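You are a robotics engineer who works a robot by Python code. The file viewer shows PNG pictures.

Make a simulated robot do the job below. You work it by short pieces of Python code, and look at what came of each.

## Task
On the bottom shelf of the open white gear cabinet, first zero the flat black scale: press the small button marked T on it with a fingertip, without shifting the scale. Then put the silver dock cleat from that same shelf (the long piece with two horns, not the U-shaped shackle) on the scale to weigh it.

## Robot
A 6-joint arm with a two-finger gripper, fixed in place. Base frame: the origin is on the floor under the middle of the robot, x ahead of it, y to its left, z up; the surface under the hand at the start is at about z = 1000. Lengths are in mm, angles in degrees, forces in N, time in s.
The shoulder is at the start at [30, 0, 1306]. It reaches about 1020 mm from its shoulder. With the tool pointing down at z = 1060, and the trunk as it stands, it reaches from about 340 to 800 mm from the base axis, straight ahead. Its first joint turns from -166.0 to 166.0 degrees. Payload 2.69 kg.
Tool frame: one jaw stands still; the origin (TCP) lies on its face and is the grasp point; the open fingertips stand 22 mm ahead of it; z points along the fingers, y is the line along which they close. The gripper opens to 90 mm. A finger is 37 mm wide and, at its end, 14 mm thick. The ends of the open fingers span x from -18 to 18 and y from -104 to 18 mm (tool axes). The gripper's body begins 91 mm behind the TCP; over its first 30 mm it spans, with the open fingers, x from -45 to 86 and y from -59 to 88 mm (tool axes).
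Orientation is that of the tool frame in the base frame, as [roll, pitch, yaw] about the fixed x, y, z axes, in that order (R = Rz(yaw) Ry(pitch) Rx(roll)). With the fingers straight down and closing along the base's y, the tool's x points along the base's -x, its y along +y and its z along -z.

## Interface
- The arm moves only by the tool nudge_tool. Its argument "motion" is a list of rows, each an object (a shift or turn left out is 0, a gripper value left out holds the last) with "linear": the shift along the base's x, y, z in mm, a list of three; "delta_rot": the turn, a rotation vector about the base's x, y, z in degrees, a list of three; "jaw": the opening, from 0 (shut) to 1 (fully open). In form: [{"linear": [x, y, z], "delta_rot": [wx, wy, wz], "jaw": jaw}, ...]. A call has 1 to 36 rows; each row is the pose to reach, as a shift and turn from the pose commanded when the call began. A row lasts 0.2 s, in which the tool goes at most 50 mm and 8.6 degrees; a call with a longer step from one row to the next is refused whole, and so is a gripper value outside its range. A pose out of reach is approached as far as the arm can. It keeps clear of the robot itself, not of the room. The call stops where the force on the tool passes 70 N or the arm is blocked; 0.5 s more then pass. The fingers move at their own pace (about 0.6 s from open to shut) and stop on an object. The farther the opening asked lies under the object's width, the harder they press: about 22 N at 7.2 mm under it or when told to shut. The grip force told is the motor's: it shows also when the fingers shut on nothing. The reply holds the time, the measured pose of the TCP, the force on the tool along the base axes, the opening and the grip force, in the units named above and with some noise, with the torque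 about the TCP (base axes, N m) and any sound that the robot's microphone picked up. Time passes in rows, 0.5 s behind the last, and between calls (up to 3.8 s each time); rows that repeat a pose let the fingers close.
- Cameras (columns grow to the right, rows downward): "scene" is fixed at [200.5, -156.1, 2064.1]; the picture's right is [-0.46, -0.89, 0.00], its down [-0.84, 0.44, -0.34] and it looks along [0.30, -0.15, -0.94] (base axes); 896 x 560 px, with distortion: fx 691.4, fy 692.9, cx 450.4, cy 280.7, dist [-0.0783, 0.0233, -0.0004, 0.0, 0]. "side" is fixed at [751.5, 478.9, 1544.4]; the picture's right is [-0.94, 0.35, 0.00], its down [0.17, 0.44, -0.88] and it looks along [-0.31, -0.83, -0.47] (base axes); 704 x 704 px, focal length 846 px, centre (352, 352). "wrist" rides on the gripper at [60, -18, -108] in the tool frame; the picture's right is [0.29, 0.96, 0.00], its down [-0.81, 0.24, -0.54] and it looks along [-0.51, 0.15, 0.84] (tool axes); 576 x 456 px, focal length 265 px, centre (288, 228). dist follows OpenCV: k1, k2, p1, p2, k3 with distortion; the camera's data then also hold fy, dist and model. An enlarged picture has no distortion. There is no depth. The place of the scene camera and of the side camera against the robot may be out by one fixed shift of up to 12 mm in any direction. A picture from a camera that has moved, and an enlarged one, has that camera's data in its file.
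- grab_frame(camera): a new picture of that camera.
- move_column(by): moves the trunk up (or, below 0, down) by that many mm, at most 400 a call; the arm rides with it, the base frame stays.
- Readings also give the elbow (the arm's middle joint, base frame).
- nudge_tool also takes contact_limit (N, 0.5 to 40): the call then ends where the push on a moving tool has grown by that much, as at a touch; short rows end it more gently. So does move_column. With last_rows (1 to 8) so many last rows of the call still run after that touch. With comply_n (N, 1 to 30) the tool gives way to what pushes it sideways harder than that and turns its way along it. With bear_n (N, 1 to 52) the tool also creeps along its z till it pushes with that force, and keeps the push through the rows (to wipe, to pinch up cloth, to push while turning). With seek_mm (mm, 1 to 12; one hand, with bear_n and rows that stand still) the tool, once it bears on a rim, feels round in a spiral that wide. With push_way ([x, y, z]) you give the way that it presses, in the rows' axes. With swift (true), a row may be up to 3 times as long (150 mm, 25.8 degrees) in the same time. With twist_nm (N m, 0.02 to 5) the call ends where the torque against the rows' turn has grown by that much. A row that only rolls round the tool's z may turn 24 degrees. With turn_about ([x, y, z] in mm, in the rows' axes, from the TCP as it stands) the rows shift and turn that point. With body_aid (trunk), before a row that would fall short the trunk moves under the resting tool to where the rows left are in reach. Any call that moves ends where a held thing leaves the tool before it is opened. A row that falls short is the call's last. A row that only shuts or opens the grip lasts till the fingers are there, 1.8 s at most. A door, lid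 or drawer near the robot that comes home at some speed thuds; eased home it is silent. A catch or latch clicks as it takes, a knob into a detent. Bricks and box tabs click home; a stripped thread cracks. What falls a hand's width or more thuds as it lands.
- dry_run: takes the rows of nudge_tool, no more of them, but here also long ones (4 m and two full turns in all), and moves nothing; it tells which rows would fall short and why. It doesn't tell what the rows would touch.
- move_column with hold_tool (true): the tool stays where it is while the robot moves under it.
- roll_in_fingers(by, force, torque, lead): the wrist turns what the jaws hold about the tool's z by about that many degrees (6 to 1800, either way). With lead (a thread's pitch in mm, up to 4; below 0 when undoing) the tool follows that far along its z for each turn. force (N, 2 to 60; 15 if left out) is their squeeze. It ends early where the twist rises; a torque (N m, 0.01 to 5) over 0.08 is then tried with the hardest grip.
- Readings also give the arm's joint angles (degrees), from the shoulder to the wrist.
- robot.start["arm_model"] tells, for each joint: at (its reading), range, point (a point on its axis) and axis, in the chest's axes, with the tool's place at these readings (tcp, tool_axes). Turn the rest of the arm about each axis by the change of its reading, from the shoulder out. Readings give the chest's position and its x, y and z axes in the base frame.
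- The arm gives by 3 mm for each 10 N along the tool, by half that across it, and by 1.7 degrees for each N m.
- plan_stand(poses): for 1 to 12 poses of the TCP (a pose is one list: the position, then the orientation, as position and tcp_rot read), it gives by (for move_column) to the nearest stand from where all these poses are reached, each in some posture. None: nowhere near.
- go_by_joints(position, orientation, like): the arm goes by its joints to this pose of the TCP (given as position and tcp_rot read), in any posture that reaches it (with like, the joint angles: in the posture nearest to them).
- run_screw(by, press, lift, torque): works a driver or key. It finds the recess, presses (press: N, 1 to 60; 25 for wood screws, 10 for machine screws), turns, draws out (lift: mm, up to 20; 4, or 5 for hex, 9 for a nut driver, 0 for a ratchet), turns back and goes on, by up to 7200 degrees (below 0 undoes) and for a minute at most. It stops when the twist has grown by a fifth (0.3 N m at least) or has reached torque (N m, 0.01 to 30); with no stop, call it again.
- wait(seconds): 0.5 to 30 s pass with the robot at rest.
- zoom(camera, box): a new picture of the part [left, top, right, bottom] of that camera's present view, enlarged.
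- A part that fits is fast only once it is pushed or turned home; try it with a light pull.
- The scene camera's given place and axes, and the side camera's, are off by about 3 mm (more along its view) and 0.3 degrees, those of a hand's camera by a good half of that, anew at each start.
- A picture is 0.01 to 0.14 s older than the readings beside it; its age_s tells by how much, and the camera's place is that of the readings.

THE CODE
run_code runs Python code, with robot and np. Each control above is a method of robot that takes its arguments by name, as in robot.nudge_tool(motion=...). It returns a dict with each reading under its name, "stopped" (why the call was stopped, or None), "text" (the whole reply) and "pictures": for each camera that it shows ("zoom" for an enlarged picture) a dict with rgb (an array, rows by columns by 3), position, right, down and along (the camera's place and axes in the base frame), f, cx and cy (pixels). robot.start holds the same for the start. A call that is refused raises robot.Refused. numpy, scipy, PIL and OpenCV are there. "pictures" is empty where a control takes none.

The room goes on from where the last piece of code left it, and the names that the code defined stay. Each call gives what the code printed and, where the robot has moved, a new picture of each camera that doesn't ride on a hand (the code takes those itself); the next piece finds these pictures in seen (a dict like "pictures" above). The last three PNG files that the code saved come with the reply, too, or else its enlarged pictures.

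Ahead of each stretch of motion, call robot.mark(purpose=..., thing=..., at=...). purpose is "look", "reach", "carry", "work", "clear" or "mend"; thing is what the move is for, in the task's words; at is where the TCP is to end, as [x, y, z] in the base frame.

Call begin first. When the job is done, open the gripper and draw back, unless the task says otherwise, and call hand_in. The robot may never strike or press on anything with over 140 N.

Request:
begin()

```text
The code runs in /workdir/runs/start0.
t: 0.0
position: [382.3, -368.8, 1232.5]
tcp_rot: [-180.0, -0.1, -179.9]
wrist_force: [0.5, -0.3, 0.1]
ft_torque: [0.0, 0.02, -0.05]
gripper_width: 89.9
grasp_force: 0.0
joint angles: [46.4, 21.6, 0.0, 106.0, 0.0, 52.3, -46.4]
elbow: [159.4, -137.1, 1668.6]
trunk travel left (down, up): [-375.0, 165.0]
chest position: [3.3, -2.4, 1305.4]
chest axes: [[1.0, 0.0002, -0.0021], [-0.0002, 1.0, 0.0018], [0.0021, -0.0018, 1.0]]
at 0 s; pictures: scene, side
```

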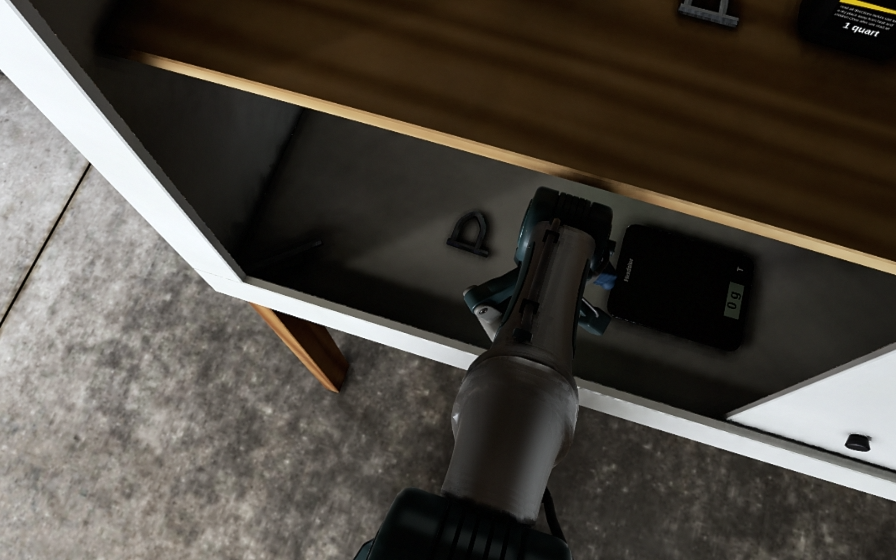

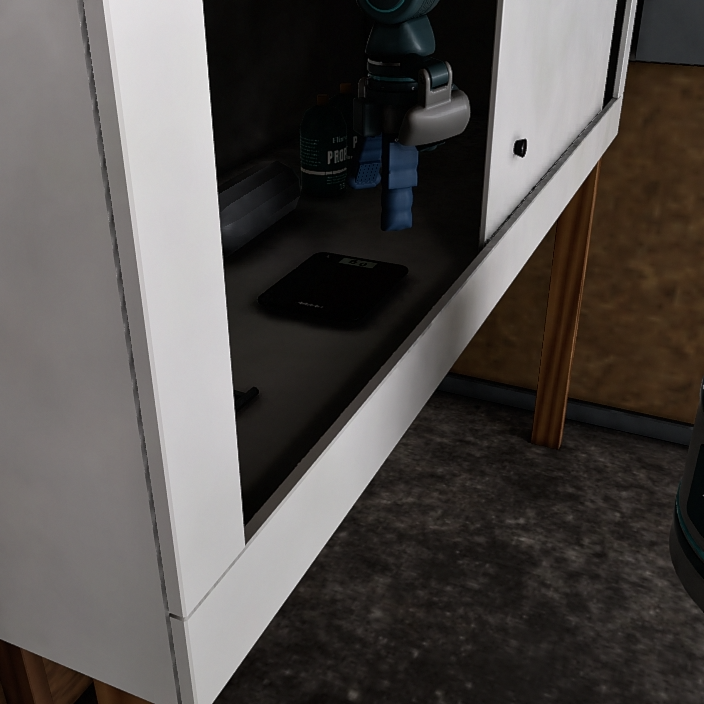

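```python
import numpy as np, cv2
from PIL import Image
print(robot.start.keys())
print(robot.start['arm_model'])
for k,v in robot.start['pictures'].items():
    print(k,{a:b for a,b in v.items() if a!='rgb'})
def bright(rgb,g=0.5,gain=1.0):
    return (np.clip((rgb/255.*gain),0,1)**g*255).astype(np.uint8)
def save(name,rgb,g=0.5,scale=1,gain=1.0):
    im=Image.fromarray(bright(rgb,g,gain))
    if scale!=1: im=im.resize((int(im.width*scale),int(im.height*scale)),Image.LANCZOS)
    im.save(name)
w=robot.grab_frame(camera='wrist')['pictures']['wrist']
print({a:b for a,b in w.items() if a!='rgb'})
w0=w
save('w.png',w['rgb'],0.5,2)
save('sc.png',robot.start['pictures']['scene']['rgb'],0.5,1.6)
save('si.png',robot.start['pictures']['side']['rgb'],0.5,1.5)
```

```text
dict_keys(['stopped', 'text', 't', 'position', 'tcp_rot', 'wrist_force', 'ft_torque', 'gripper_width', 'grasp_force', 'joint angles', 'elbow', 'trunk travel left (down, up)', 'chest position', 'chest axes', 'pictures', 'arm_model'])
{'at': [46.38, 21.59, 0.0, 106.03, 0.01, 52.31, -46.4], 'range': [[-164.0, 164.0], [-84.0, 118.0], [0.0, 0.0], [2.0, 147.0], [-164.0, 164.0], [-115.0, 115.0], [-172.0, 172.0]], 'point': [[27.7, 2.0, -172.4], [27.3, 2.3, 0.7], [57.9, -29.9, 114.0], [154.9, -131.7, 363.8], [237.1, -217.9, 322.3], [376.5, -364.2, 167.5], [376.7, -364.4, 97.5]], 'axis': [[0.0021, -0.0018, -1.0], [0.7239, 0.6899, 0.0003], [0.0, 0.0, 0.0], [0.7239, 0.6899, 0.0003], [0.5477, -0.5745, -0.6082], [0.7241, 0.6897, 0.0005], [0.0031, -0.0026, -1.0]], 'slides': [False, False, False, False, False, False, False], 'tcp': [377.3, -364.8, -70.5], 'tool_axes': [[-1.0, -0.0002, -0.0031], [-0.0002, 1.0, -0.0026], [0.0031, -0.0026, -1.0]]}
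scene {'position': array([ 200.5, -156.1, 2064.1]), 'right': array([-0.462 , -0.8869,  0.    ]), 'down': array([-0.8356,  0.4353, -0.3352]), 'along': array([ 0.2973, -0.1549, -0.9421]), 'f': 691.4, 'cx': 450.4, 'cy': 280.7, 'fy': 692.9, 'dist': array([-0.0783,  0.0233, -0.0004,  0.    ,  0.    ]), 'model': 'radial', 'age_s': 0.02}
wrist {'position': array([ 323.3, -386.7, 1339.1]), 'right': array([-0.2886,  0.9575,  0.0011]), 'down': array([0.8093, 0.2434, 0.5345]), 'along': array([ 0.5115,  0.1551, -0.8451]), 'f': 265.0, 'cx': 288.0, 'cy': 228.0, 'age_s': 0.047}
side {'position': array([ 751.5,  478.9, 1544.4]), 'right': array([-0.937 ,  0.3493,  0.    ]), 'down': array([ 0.1654,  0.4437, -0.8808]), 'along': array([-0.3076, -0.8253, -0.4736]), 'f': 846.1, 'cx': 352.0, 'cy': 352.0, 'age_s': 0.038}
{'position': array([ 323.3, -386.7, 1339.1]), 'right': array([-0.2886,  0.9575,  0.0011]), 'down': array([0.8093, 0.2434, 0.5345]), 'along': array([ 0.5115,  0.1551, -0.8451]), 'f': 265.0, 'cx': 288.0, 'cy': 228.0, 'age_s': 0.047}
at 0 s; pictures: w.png, sc.png, si.png
```

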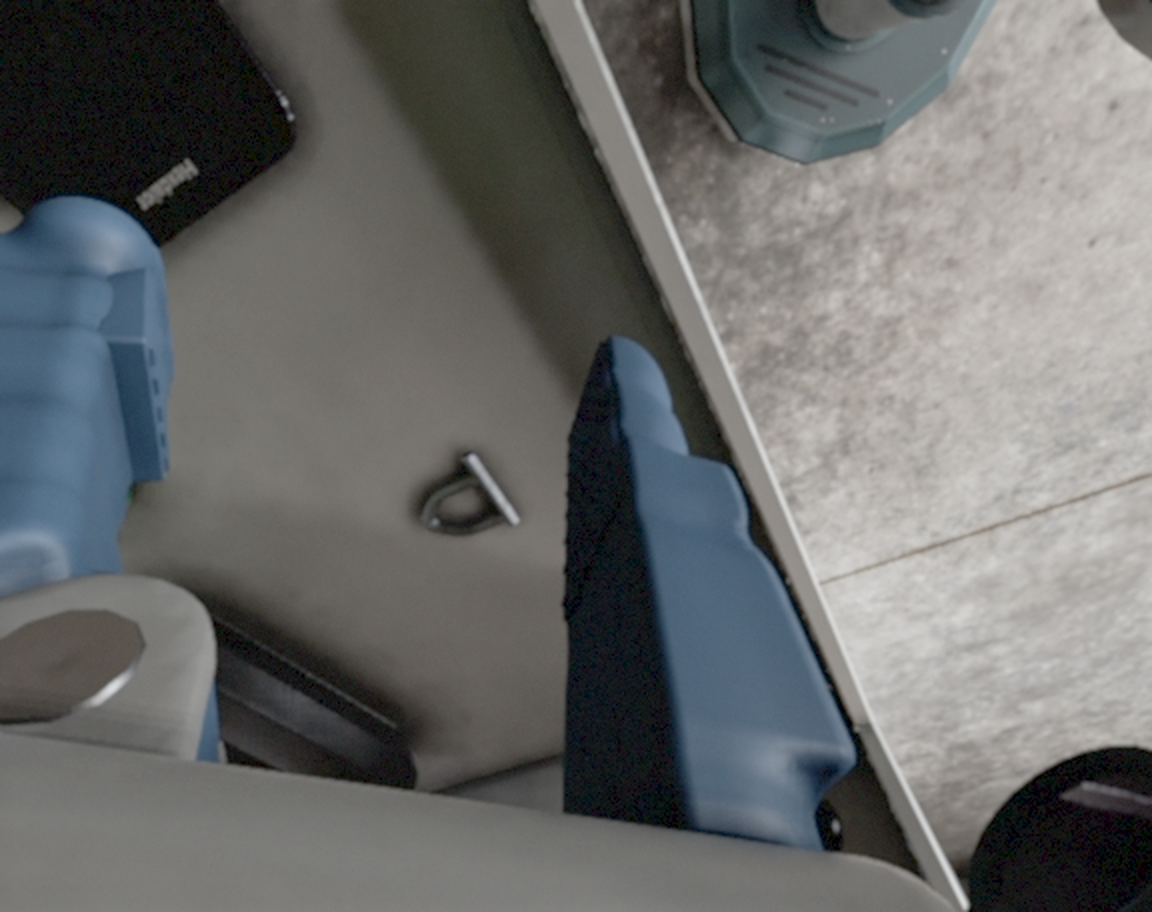

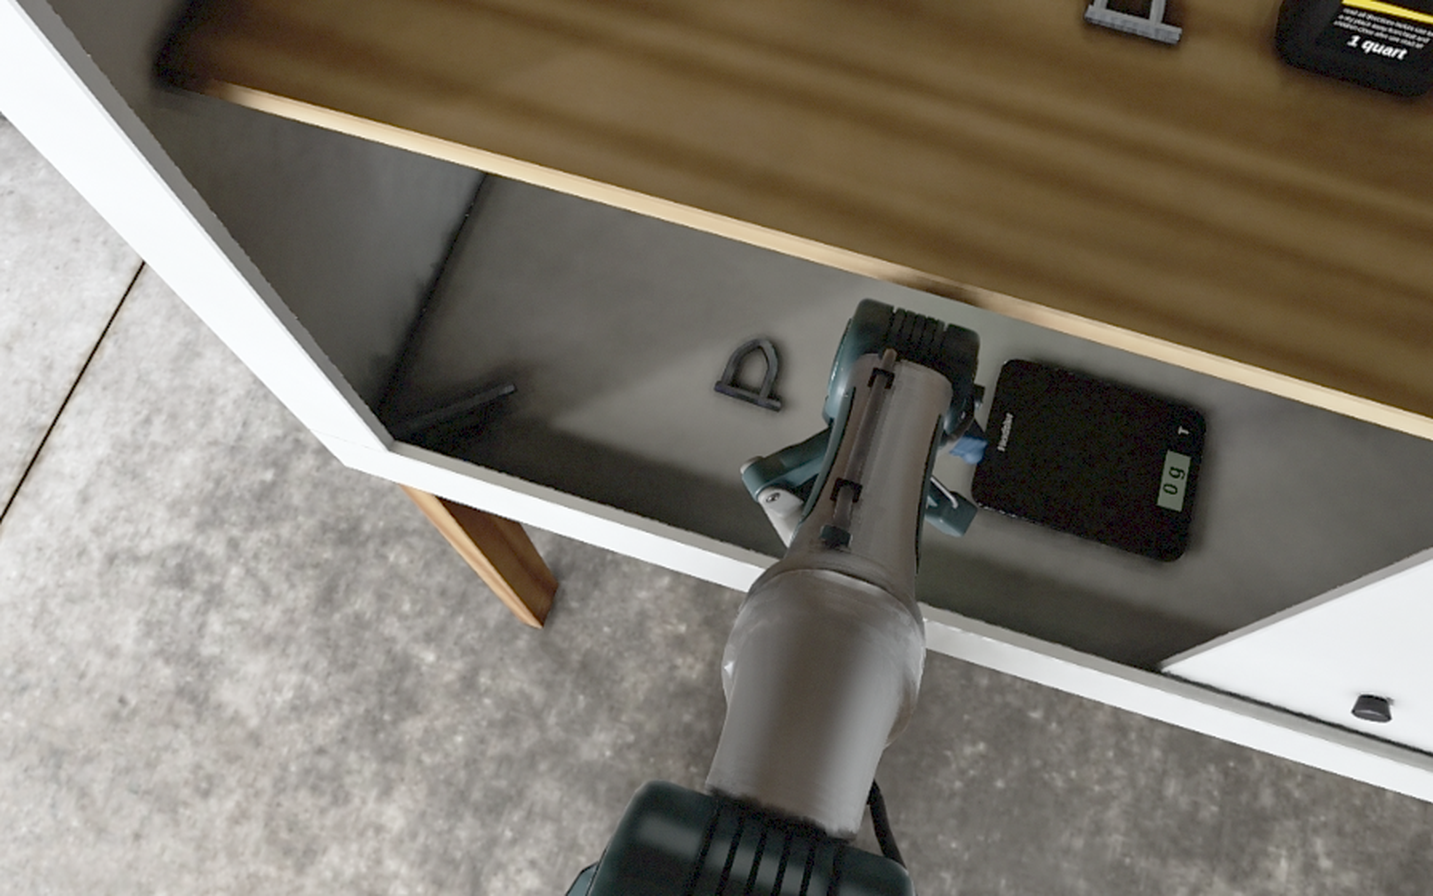

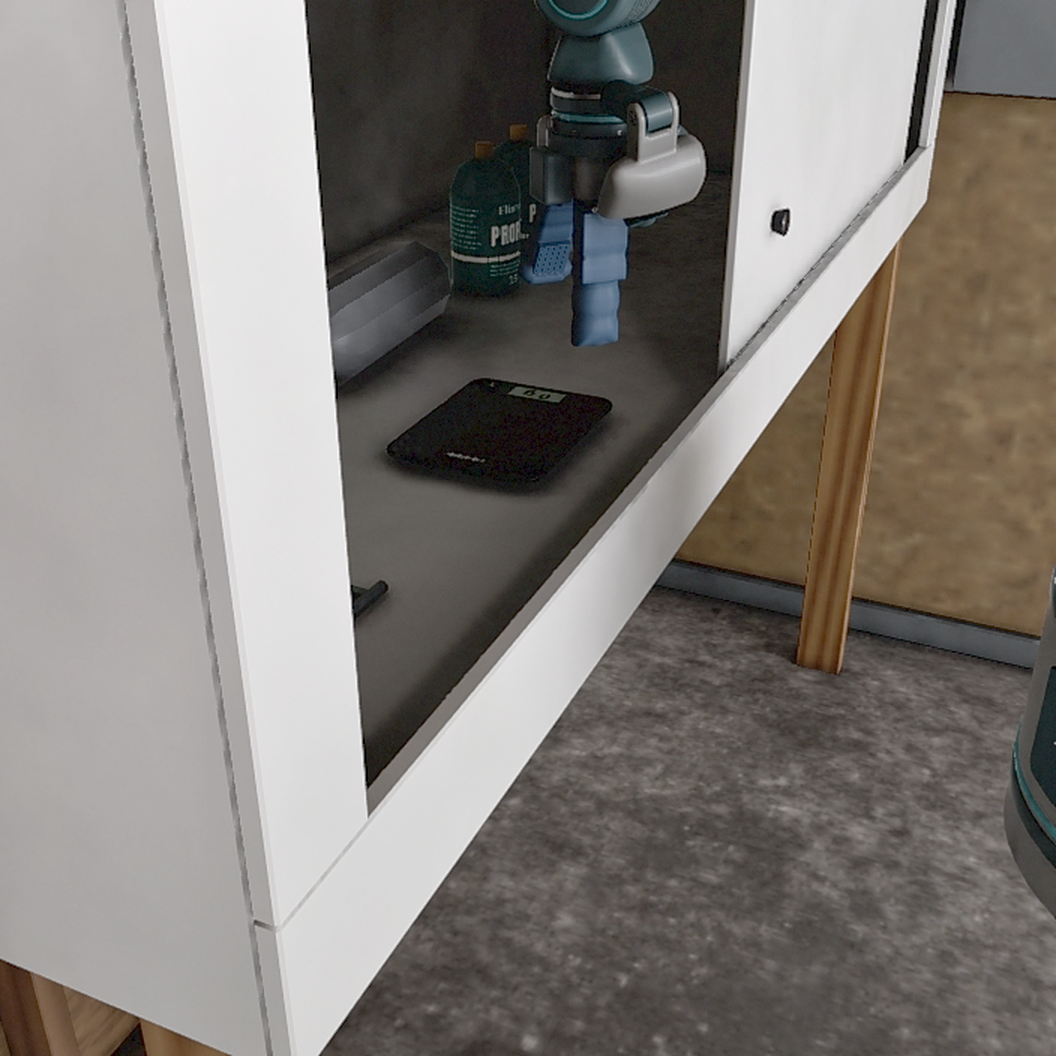

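```python
Z={}
def zm(name,cam,box,g=0.5,gain=1.0,n=1):
    ims=[]
    for i in range(n):
        p=robot.zoom(camera=cam,box=box)['pictures']['zoom']; ims.append(p['rgb'].astype(float))
    p=dict(p); p['rgb']=np.mean(ims,0)
    Z[name]=p
    save(name+'.png',p['rgb'],g,1,gain)
    print(name,p['rgb'].shape,{a:b for a,b in p.items() if a!='rgb'})
    return p
zm('cl','scene',[210,190,360,310],0.5,2,4)
zm('scl','scene',[595,205,775,365],0.5,1.5,4)
zm('scl2','side',[245,220,425,350],0.5,1.5,4)
```

```text
cl (563, 896, 3) {'position': array([ 200.5, -156.1, 2064.1]), 'right': array([-0.462 , -0.8869,  0.    ]), 'down': array([-0.8356,  0.4353, -0.3352]), 'along': array([ 0.2973, -0.1549, -0.9421]), 'f': 3217.8, 'cx': 1223.9, 'cy': 425.5, 'age_s': 0.02}
scl (563, 896, 3) {'position': array([ 200.5, -156.1, 2064.1]), 'right': array([-0.462 , -0.8869,  0.    ]), 'down': array([-0.8356,  0.4353, -0.3352]), 'along': array([ 0.2973, -0.1549, -0.9421]), 'f': 2395.8, 'cx': -376.0, 'cy': 266.1, 'age_s': 0.02}
scl2 (704, 704, 3) {'position': array([ 751.5,  478.9, 1544.4]), 'right': array([-0.937 ,  0.3493,  0.    ]), 'down': array([ 0.1654,  0.4437, -0.8808]), 'along': array([-0.3076, -0.8253, -0.4736]), 'f': 3309.4, 'cx': 418.5, 'cy': 614.0, 'age_s': 0.038}
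at 0 s; pictures: cl.png, scl.png, scl2.png
```

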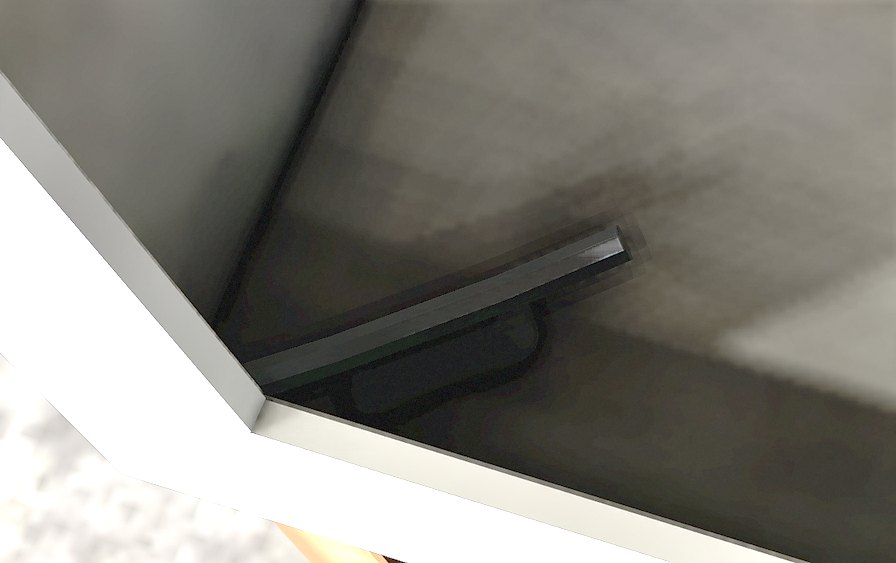

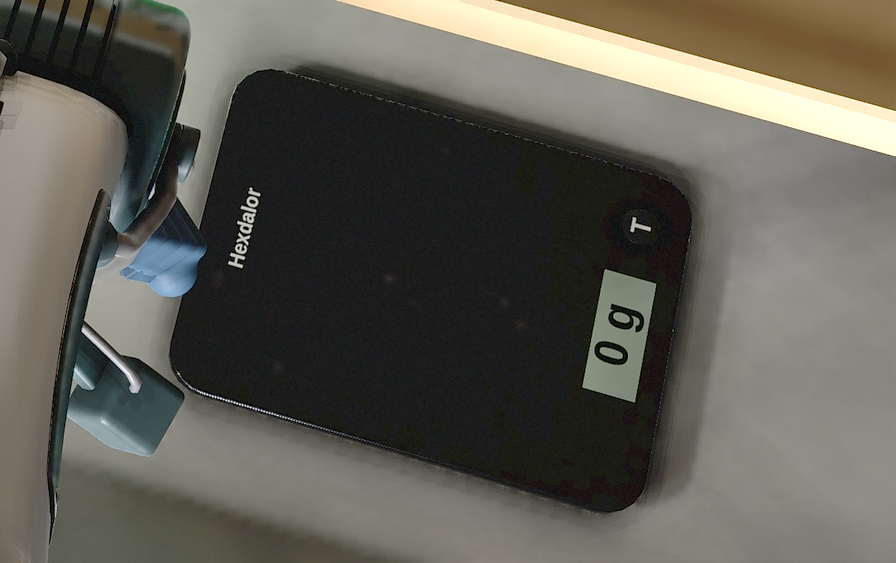

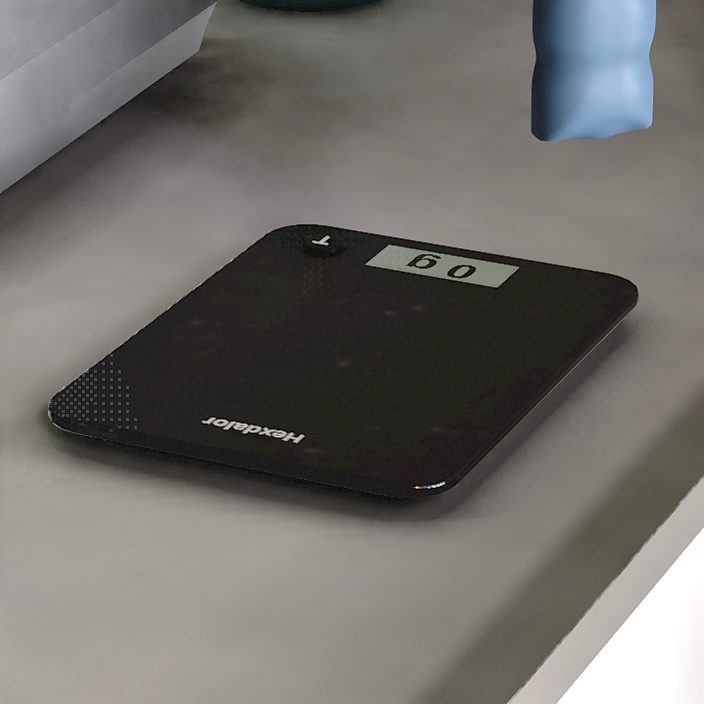

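```python
S0=robot.start['pictures']['scene']; D0=robot.start['pictures']['side']
def ray(p,u,v):
    fx=p['f']; fy=p.get('fy',fx)
    if 'dist' in p and p['dist'] is not None:
        K=np.array([[fx,0,p['cx']],[0,fy,p['cy']],[0,0,1]])
        x,y=cv2.undistortPoints(np.array([[[u,v]]],float),K,np.array(p['dist'],float))[0,0]
    else:
        x=(u-p['cx'])/fx; y=(v-p['cy'])/fy
    d=np.array(p['along'])+x*np.array(p['right'])+y*np.array(p['down'])
    return np.array(p['position'],float),d/np.linalg.norm(d)
def onz(p,u,v,z):
    o,d=ray(p,u,v); return o+d*(z-o[2])/d[2]
def tri(*obs):
    A=np.zeros((3,3));b=np.zeros(3);rs=[]
    for p,u,v in obs:
        o,d=ray(p,u,v);M=np.eye(3)-np.outer(d,d);A+=M;b+=M@o;rs.append((o,M))
    X=np.linalg.solve(A,b)
    return X.round(1),[round(float(np.linalg.norm(M@(X-o))),1) for o,M in rs]
def proj(p,X):
    d=np.array(X,float)-p['position'];z=d@p['along'];x=d@p['right']/z;y=d@p['down']/z
    if 'dist' in p:
        k1,k2,p1,p2,k3=p['dist'];r2=x*x+y*y;s=1+k1*r2+k2*r2*r2+k3*r2**3
        x,y=x*s+2*p1*x*y+p2*(r2+2*x*x),y*s+p1*(r2+2*y*y)+2*p2*x*y
    return np.array([p['cx']+p['f']*x,p['cy']+p.get('fy',p['f'])*y])
a=Z['scl'];b=Z['scl2']
print('T',tri((a,641,226),(b,322,241)))
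print('disp',tri((a,605,270),(b,365,264)),tri((a,656,283),(b,388,244)),tri((a,635,402),(b,519,266)),tri((a,583,387),(b,498,288)))
print('logo',tri((a,254,190),(b,204,421),(w0,139/2,203/2)),tri((a,235,266),(b,302,439),(w0,194/2,165/2)))
print('logo2',tri((a,254,190),(b,204,421)),tri((a,235,266),(b,302,439)))
print('door corner',tri((S0,726,417),(D0,481,245)))
print('knob',tri((S0,858,442),(D0,521,148)))
print('frame corner',tri((S0,245,281),(D0,245,545)))
print('shackle end',tri((S0,487,254),(D0,255,391),(w0,468/2,458/2)))
zm('fc','side',[190,460,330,600],0.6,1,2)
zm('sh','scene',[430,195,510,270],0.5,1.5,2)
zm('wz','wrist',[330,300,576,456],0.5,1.5,3)
```

```text
T (array([ 331.2, -758.4, 1020. ]), [2.7, 2.7])
disp (array([ 321.3, -731.8, 1018.3]), [2.7, 2.7]) (array([ 305.1, -748.7, 1018.6]), [2.6, 2.6]) (array([ 262.5, -706.4, 1018.8]), [2.6, 2.6]) (array([ 278.9, -689.7, 1018. ]), [2.2, 2.2])
logo (array([ 429.9, -608. , 1017.2]), [2.0, 2.8, 1.6]) (array([ 401.4, -578.1, 1018.3]), [1.9, 2.6, 2.7])
logo2 (array([ 430. , -609.1, 1017.4]), [2.3, 2.3]) (array([ 401.3, -580.2, 1018.2]), [1.7, 1.7])
door corner (array([ 148.3, -573.6, 1082.5]), [3.6, 3.6])
knob (array([  46.6, -654.9, 1200.4]), [1.8, 1.8])
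frame corner (array([ 650. ,  -41.2, 1088.5]), [1.0, 1.0])
shackle end (array([ 549. , -403.7, 1006.9]), [1.9, 1.3, 1.6])
fc (704, 704, 3) {'position': array([ 751.5,  478.9, 1544.4]), 'right': array([-0.937 ,  0.3493,  0.    ]), 'down': array([ 0.1654,  0.4437, -0.8808]), 'along': array([-0.3076, -0.8253, -0.4736]), 'f': 4254.9, 'cx': 814.6, 'cy': -543.1, 'age_s': 0.038}
sh (563, 896, 3) {'position': array([ 200.5, -156.1, 2064.1]), 'right': array([-0.462 , -0.8869,  0.    ]), 'down': array([-0.8356,  0.4353, -0.3352]), 'along': array([ 0.2973, -0.1549, -0.9421]), 'f': 5195.4, 'cx': 300.5, 'cy': 643.5, 'age_s': 0.02}
wz (456, 576, 3) {'position': array([ 323.3, -386.7, 1339.1]), 'right': array([-0.2886,  0.9575,  0.0011]), 'down': array([0.8093, 0.2434, 0.5345]), 'along': array([ 0.5115,  0.1551, -0.8451]), 'f': 620.5, 'cx': -98.3, 'cy': -77.9, 'age_s': 0.047}
at 0 s; pictures: fc.png, sh.png, wz.png
```

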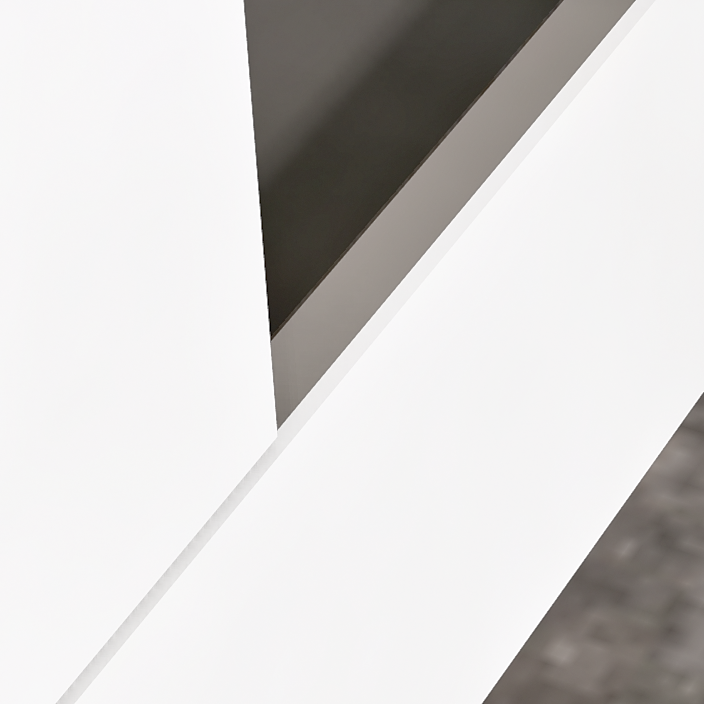

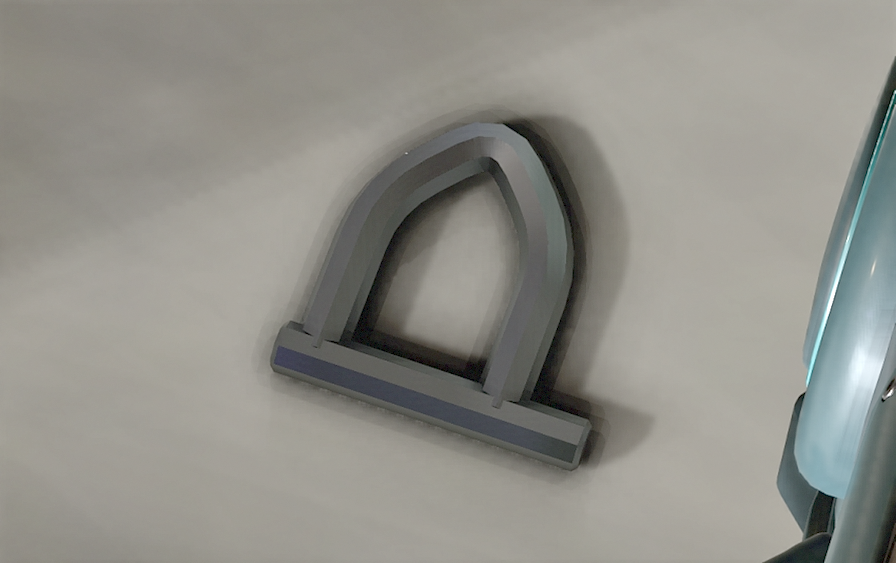

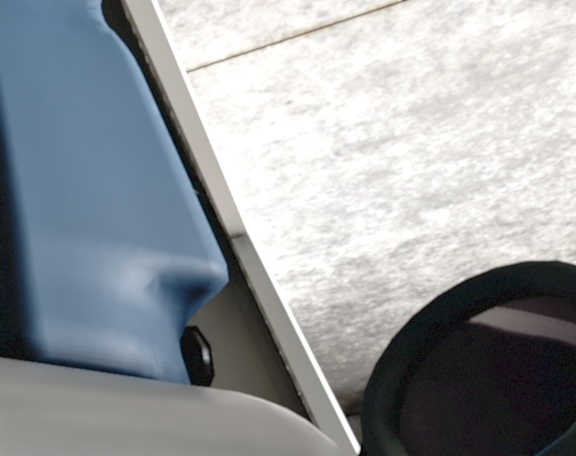

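```python
c=Z['cl'];f=Z['fc'];wz=Z['wz']
print('corner outer',tri((c,252,431),(f,278,433),(wz,245,235)), tri((c,252,431),(f,278,433)))
print('corner inner',tri((c,267,398),(wz,230,238)))
zr=1087
for nm,p,pts in [('scene outer',S0,[(246,282),(450,346),(600,392),(880,480)]),('cl outer',c,[(252,431),(670,562)]),('cl inner',c,[(267,398),(805,562)]),('fc outer',f,[(278,433),(638,0)]),('fc inner',f,[(271,341),(562,0)]),('w inner',w0,[(530/2,10/2),(825/2,640/2)]),('w outer',w0,[(580/2,5/2),(862/2,725/2)])]:
    print(nm,[onz(p,*q,zr).round(1).tolist() for q in pts])
print('wall/floor',[onz(c,*q,1000).round(1).tolist() for q in [(362,0),(218,325)]],onz(S0,303,109,1000))
print('wall/floor wrist',[onz(w0,*q,1000).round(1).tolist() for q in [(435/2,790/2),(560/2,755/2)]])
zm('us','scene',[60,10,340,150],0.5,1.5,2)
zm('dr','scene',[690,230,896,450],0.6,1,2)
zm('cl2','scene',[235,225,335,288],0.5,5,8)
```

```text
corner outer (array([ 650.3,  -38.2, 1090.4]), [0.5, 1.2, 1.0]) (array([ 650. ,  -38.3, 1089.6]), [0.6, 0.6])
corner inner (array([ 657.5,  -46.9, 1091.5]), [0.6, 0.6])
scene outer [[649.5, -42.2, 1087.0], [420.0, -269.8, 1087.0], [261.0, -428.3, 1087.0], [-32.7, -714.6, 1087.0]]
cl outer [[651.8, -38.2, 1087.0], [549.3, -139.5, 1087.0]]
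cl inner [[660.1, -46.7, 1087.0], [529.5, -177.5, 1087.0]]
fc outer [[648.9, -40.7, 1087.0], [558.2, -132.4, 1087.0]]
fc inner [[644.6, -62.9, 1087.0], [571.3, -137.2, 1087.0]]
w inner [[295.2, -412.6, 1087.0], [574.6, -123.0, 1087.0]]
w outer [[288.5, -395.4, 1087.0], [660.4, -36.9, 1087.0]]
wall/floor [[830.5, -126.4, 1000.0], [734.8, -31.9, 1000.0]] [ 950.85497374 -246.61008313 1000.        ]
wall/floor wrist [[1055.6, -350.9, 1000.0], [932.6, -222.3, 1000.0]]
us (563, 896, 3) {'position': array([ 200.5, -156.1, 2064.1]), 'right': array([-0.462 , -0.8869,  0.    ]), 'down': array([-0.8356,  0.4353, -0.3352]), 'along': array([ 0.2973, -0.1549, -0.9421]), 'f': 2115.0, 'cx': 1235.2, 'cy': 906.7, 'age_s': 0.02}
dr (563, 896, 3) {'position': array([ 200.5, -156.1, 2064.1]), 'right': array([-0.462 , -0.8869,  0.    ]), 'down': array([-0.8356,  0.4353, -0.3352]), 'along': array([ 0.2973, -0.1549, -0.9421]), 'f': 1715.1, 'cx': -273.9, 'cy': 129.0, 'age_s': 0.02}
cl2 (563, 896, 3) {'position': array([ 200.5, -156.1, 2064.1]), 'right': array([-0.462 , -0.8869,  0.    ]), 'down': array([-0.8356,  0.4353, -0.3352]), 'along': array([ 0.2973, -0.1549, -0.9421]), 'f': 6104.7, 'cx': 1916.8, 'cy': 496.4, 'age_s': 0.02}
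at 0 s; pictures: us.png, dr.png, cl2.png
```

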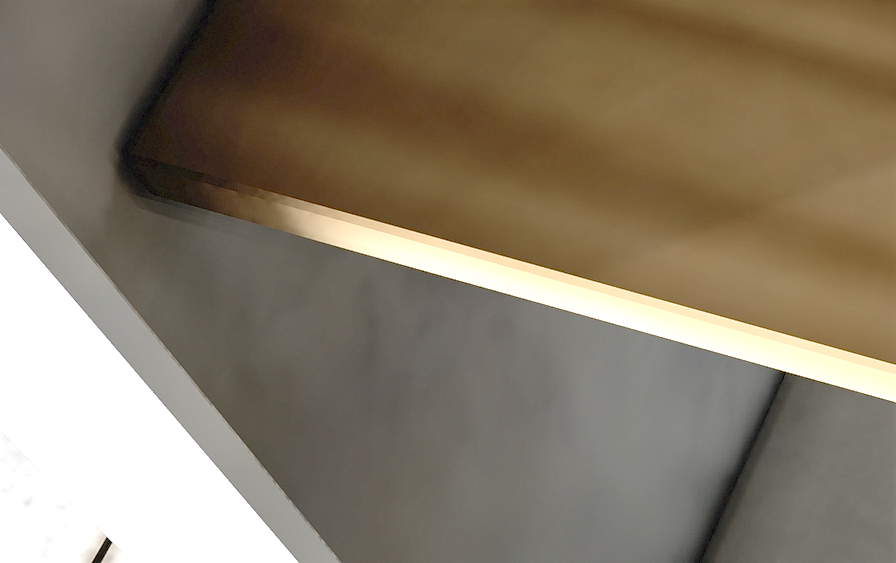

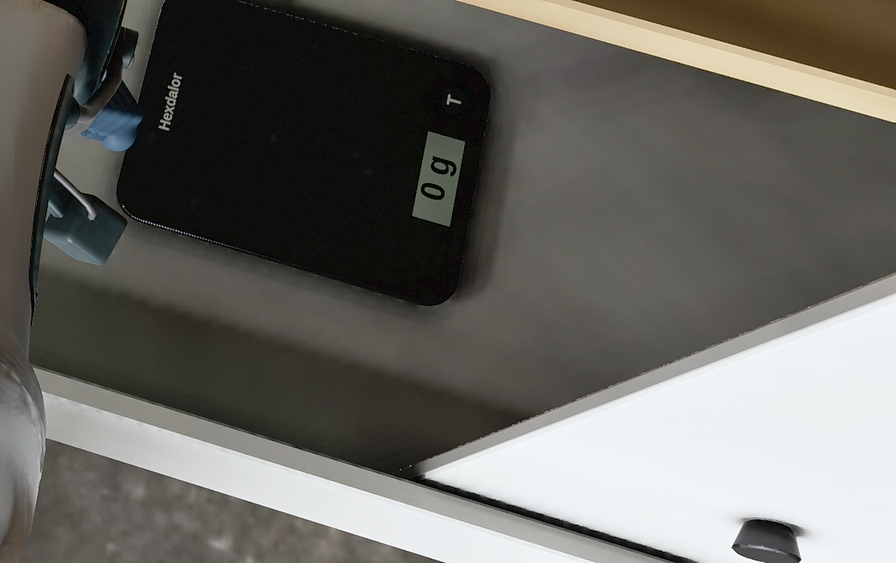

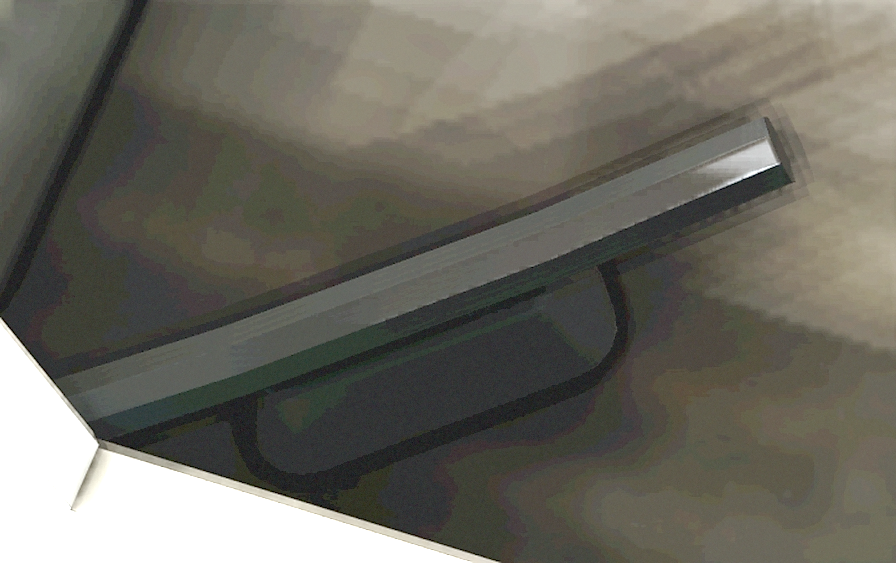

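```python
U=np.array([1,1,0])/2**.5;V=np.array([1,-1,0])/2**.5
def uv(X): X=np.array(X,float); return np.array([X@U,X@V,X[2]]).round(1)
def xy(u,v,z): return u*U+v*V+np.array([0,0,z])
def onu(p,a,b,u):
    o,d=ray(p,a,b); return o+d*(u-o@U)/(d@U)
def onv(p,a,b,v):
    o,d=ray(p,a,b); return o+d*(v-o@V)/(d@V)
us=Z['us'];c2=Z['cl2'];dr=Z['dr']
print('upper shelf corner top',uv(onu(us,125,153,498)),'bottom',uv(onu(us,150,196,498)))
for z in (1020,1030,1040,1050):
    print(z,[uv(onz(c2,*q,z)).tolist() for q in [(779,150),(520,252),(230,365),(90,410)]],'wrist',uv(onz(wz,207,355,z)))
for z in (1000,1005,1010):
    print(z,'base',[uv(onz(c2,*q,z)).tolist() for q in [(250,400),(255,450),(300,478),(450,428),(590,375),(617,335),(600,265)]],'wrist',[uv(onz(wz,*q,z)).tolist() for q in [(192,325),(213,350),(210,385)]])
print('door',uv(onv(dr,420,477,505)),uv(onv(dr,895,287,505)))
print('stile',uv(onv(c,0,140,487)),uv(onv(c,0,70,499)),uv(onv(S0,0,20,487)))
print('T',uv([331.2,-758.4,1020]))
a=Z['scl']
print('scale corners',[uv(onz(a,*q,1018)).tolist() for q in [(240,62),(697,178),(637,522),(162,385)]])
print('shackle',[uv(onz(Z['sh'],*q,1006)).tolist() for q in [(275,345),(585,445),(495,125)]])
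print('fender',[uv(onz(w0,*q,1040)).tolist() for q in [(215/2,620/2),(400/2,730/2)]],[uv(onz(D0,*q,1040)).tolist() for q in [(298,205),(225,250)]])
print('elbow',uv(robot.start['elbow']),'tcp',uv(robot.start['position']))
zm('hand','side',[320,0,500,240],0.6,1.2,2)
zm('hand2','scene',[440,170,640,370],0.6,1.2,2)
zm('wz2','wrist',[380,380,456,440],0.5,3,6)
```

```text
upper shelf corner top [ 498.   572.6 1517.5] bottom [ 498.   570.6 1499.3]
1020 [[364.5, 608.2, 1020.0], [402.7, 574.8, 1020.0], [445.0, 538.1, 1020.0], [465.9, 522.3, 1020.0]] wrist [ 782.9  568.1 1020. ]
1030 [[361.3, 604.8, 1030.0], [399.1, 571.7, 1030.0], [441.0, 535.4, 1030.0], [461.8, 519.8, 1030.0]] wrist [ 756.9  566.  1030. ]
1040 [[358.2, 601.3, 1040.0], [395.6, 568.6, 1040.0], [437.1, 532.7, 1040.0], [457.6, 517.2, 1040.0]] wrist [ 731.  564. 1040.]
1050 [[355.0, 597.9, 1050.0], [392.0, 565.5, 1050.0], [433.1, 529.9, 1050.0], [453.5, 514.6, 1050.0]] wrist [ 705.   561.9 1050. ]
1000 base [[446.7, 538.3, 1000.0], [441.9, 529.4, 1000.0], [431.8, 526.8, 1000.0], [409.1, 544.3, 1000.0], [388.2, 561.9, 1000.0], [386.3, 570.9, 1000.0], [394.5, 583.1, 1000.0]] wrist [[756.7, 569.9, 1000.0], [825.8, 563.3, 1000.0], [914.8, 587.8, 1000.0]]
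1005 base [[444.7, 537.0, 1005.0], [440.0, 528.1, 1005.0], [430.0, 525.5, 1005.0], [407.3, 542.9, 1005.0], [386.5, 560.5, 1005.0], [384.6, 569.4, 1005.0], [392.8, 581.5, 1005.0]] wrist [[744.9, 568.9, 1005.0], [812.9, 562.3, 1005.0], [900.7, 586.5, 1005.0]]
1010 base [[442.8, 535.6, 1010.0], [438.1, 526.8, 1010.0], [428.1, 524.2, 1010.0], [405.5, 541.6, 1010.0], [384.8, 559.0, 1010.0], [383.0, 567.9, 1010.0], [391.1, 579.9, 1010.0]] wrist [[733.0, 567.9, 1010.0], [800.1, 561.4, 1010.0], [886.5, 585.3, 1010.0]]
door [-303.1  505.  1077.9] [-298.   505.  1507.2]
stile [ 433.7  487.  1312.9] [ 432.1  499.  1331. ] [ 462.2  487.  1656.9]
T [-302.1  770.5 1020. ]
scale corners [[-106.5, 794.4, 1018.0], [-324.2, 800.5, 1018.0], [-324.7, 627.4, 1018.0], [-107.8, 626.0, 1018.0]]
shackle [[170.9, 676.3, 1006.0], [98.9, 674.1, 1006.0], [140.0, 742.0, 1006.0]]
fender [[122.0, 931.1, 1040.0], [322.6, 897.0, 1040.0]] [[-466.4, 913.9, 1040.0], [-215.4, 915.3, 1040.0]]
elbow [  15.8  209.7 1668.6] tcp [   9.5  531.1 1232.5]
hand (704, 704, 3) {'position': array([ 751.5,  478.9, 1544.4]), 'right': array([-0.937 ,  0.3493,  0.    ]), 'down': array([ 0.1654,  0.4437, -0.8808]), 'along': array([-0.3076, -0.8253, -0.4736]), 'f': 2482.0, 'cx': 181.9, 'cy': 1032.5, 'age_s': 0.038}
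hand2 (563, 896, 3) {'position': array([ 200.5, -156.1, 2064.1]), 'right': array([-0.462 , -0.8869,  0.    ]), 'down': array([-0.8356,  0.4353, -0.3352]), 'along': array([ 0.2973, -0.1549, -0.9421]), 'f': 1937.1, 'cx': 194.9, 'cy': 311.6, 'age_s': 0.02}
wz2 (456, 576, 3) {'position': array([ 323.3, -386.7, 1339.1]), 'right': array([-0.2886,  0.9575,  0.0011]), 'down': array([0.8093, 0.2434, 0.5345]), 'along': array([ 0.5115,  0.1551, -0.8451]), 'f': 2008.4, 'cx': -697.3, 'cy': -1151.4, 'age_s': 0.047}
at 0 s; pictures: hand.png, hand2.png, wz2.png
```

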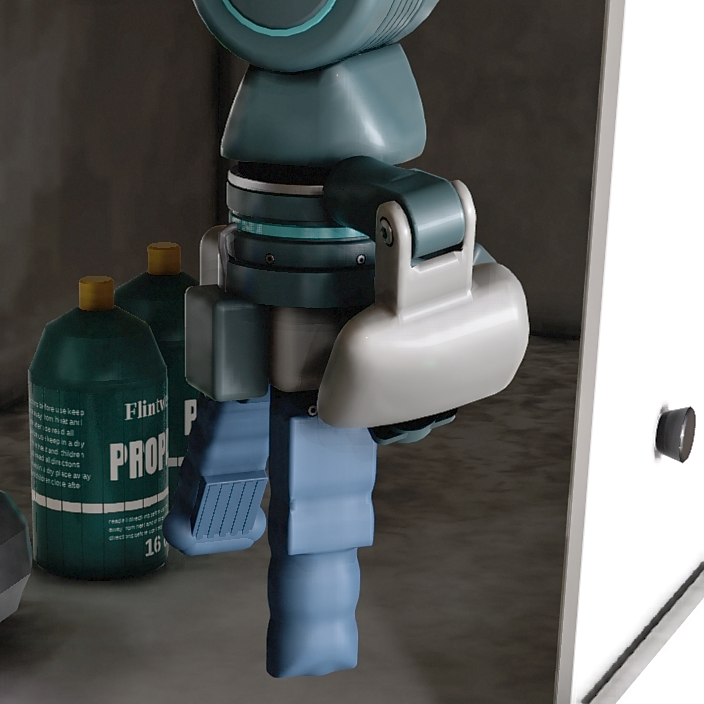

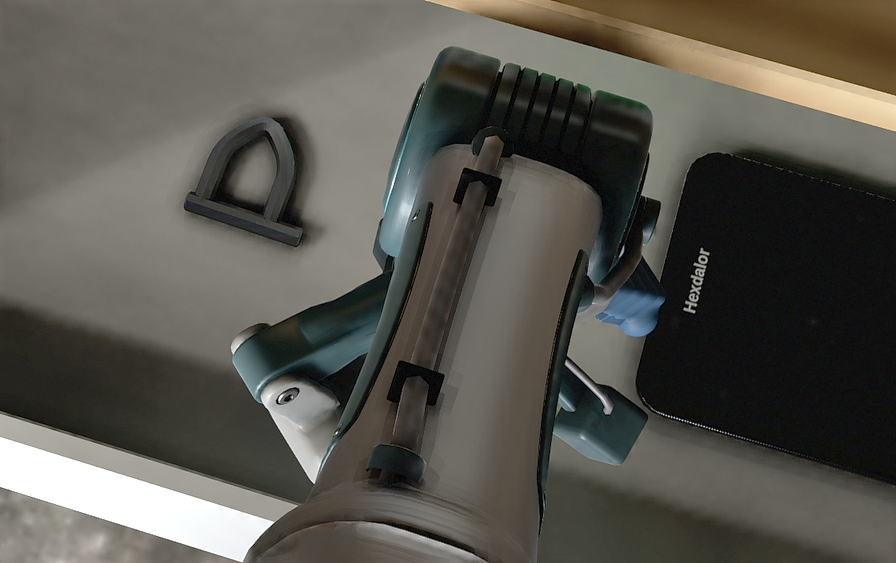

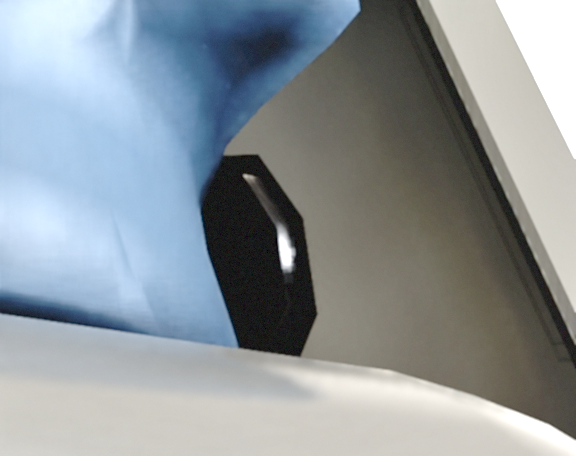

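```python
from scipy.spatial.transform import Rotation as Rot
def Rof(rpy): return Rot.from_euler('xyz',rpy,degrees=True).as_matrix()
P0=np.array(robot.start['position']);R0=Rof(robot.start['tcp_rot'])
def totool(X,P=P0,R=R0): return (R.T@(np.array(X)-P)).round(1)
h=Z['hand'];h2=Z['hand2']
for q in [(18,7,22),(-18,7,22),(18,0,22),(-18,0,22),(18,14,22),(-18,14,22)]:
    print(q,proj(h,P0+R0@q).round(1),(proj(w0,P0+R0@q)*2).round(1))
X,e=tri((h,385,228),(h2,243,337));print('bracket screw L',totool(X),e)
X,e=tri((h,470,200),(h2,288,398));print('bracket screw R',totool(X),e)
X,e=tri((h,215,548),(h2,645,318));print('moving tip',totool(X),e)
zm('ft','side',[345,150,435,240],0.6,1.5,3)
zm('fw','wrist',[0,70,400,400],0.6,1.2,3)
zm('tb','side',[305,243,355,273],0.5,3,6)
```

```text
(18, 7, 22) [358.7 667. ] [623.1 338.7]
(-18, 7, 22) [273.6 678.4] [581.3 454.6]
(18, 0, 22) [351.4 661.3] [596.6 331. ]
(-18, 0, 22) [266.8 672.5] [557.8 448.6]
(18, 14, 22) [366.1 672.8] [649.1 346.4]
(-18, 14, 22) [280.6 684.3] [604.5 460.4]
bracket screw L [ -14.8   90.3 -159.7] [1.7, 1.7]
bracket screw R [  15.7   88.4 -166.6] [1.0, 1.0]
moving tip [   9.6 -111.4    9.9] [6.0, 6.0]
ft (704, 704, 3) {'position': array([ 751.5,  478.9, 1544.4]), 'right': array([-0.937 ,  0.3493,  0.    ]), 'down': array([ 0.1654,  0.4437, -0.8808]), 'along': array([-0.3076, -0.8253, -0.4736]), 'f': 6618.7, 'cx': 54.8, 'cy': 1580.1, 'age_s': 0.038}
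fw (456, 576, 3) {'position': array([ 323.3, -386.7, 1339.1]), 'right': array([-0.2886,  0.9575,  0.0011]), 'down': array([0.8093, 0.2434, 0.5345]), 'along': array([ 0.5115,  0.1551, -0.8451]), 'f': 366.2, 'cx': 398.0, 'cy': 218.3, 'age_s': 0.047}
tb (704, 704, 3) {'position': array([ 751.5,  478.9, 1544.4]), 'right': array([-0.937 ,  0.3493,  0.    ]), 'down': array([ 0.1654,  0.4437, -0.8808]), 'along': array([-0.3076, -0.8253, -0.4736]), 'f': 11913.7, 'cx': 661.8, 'cy': 1675.5, 'age_s': 0.038}
at 0 s; pictures: ft.png, fw.png, tb.png
```

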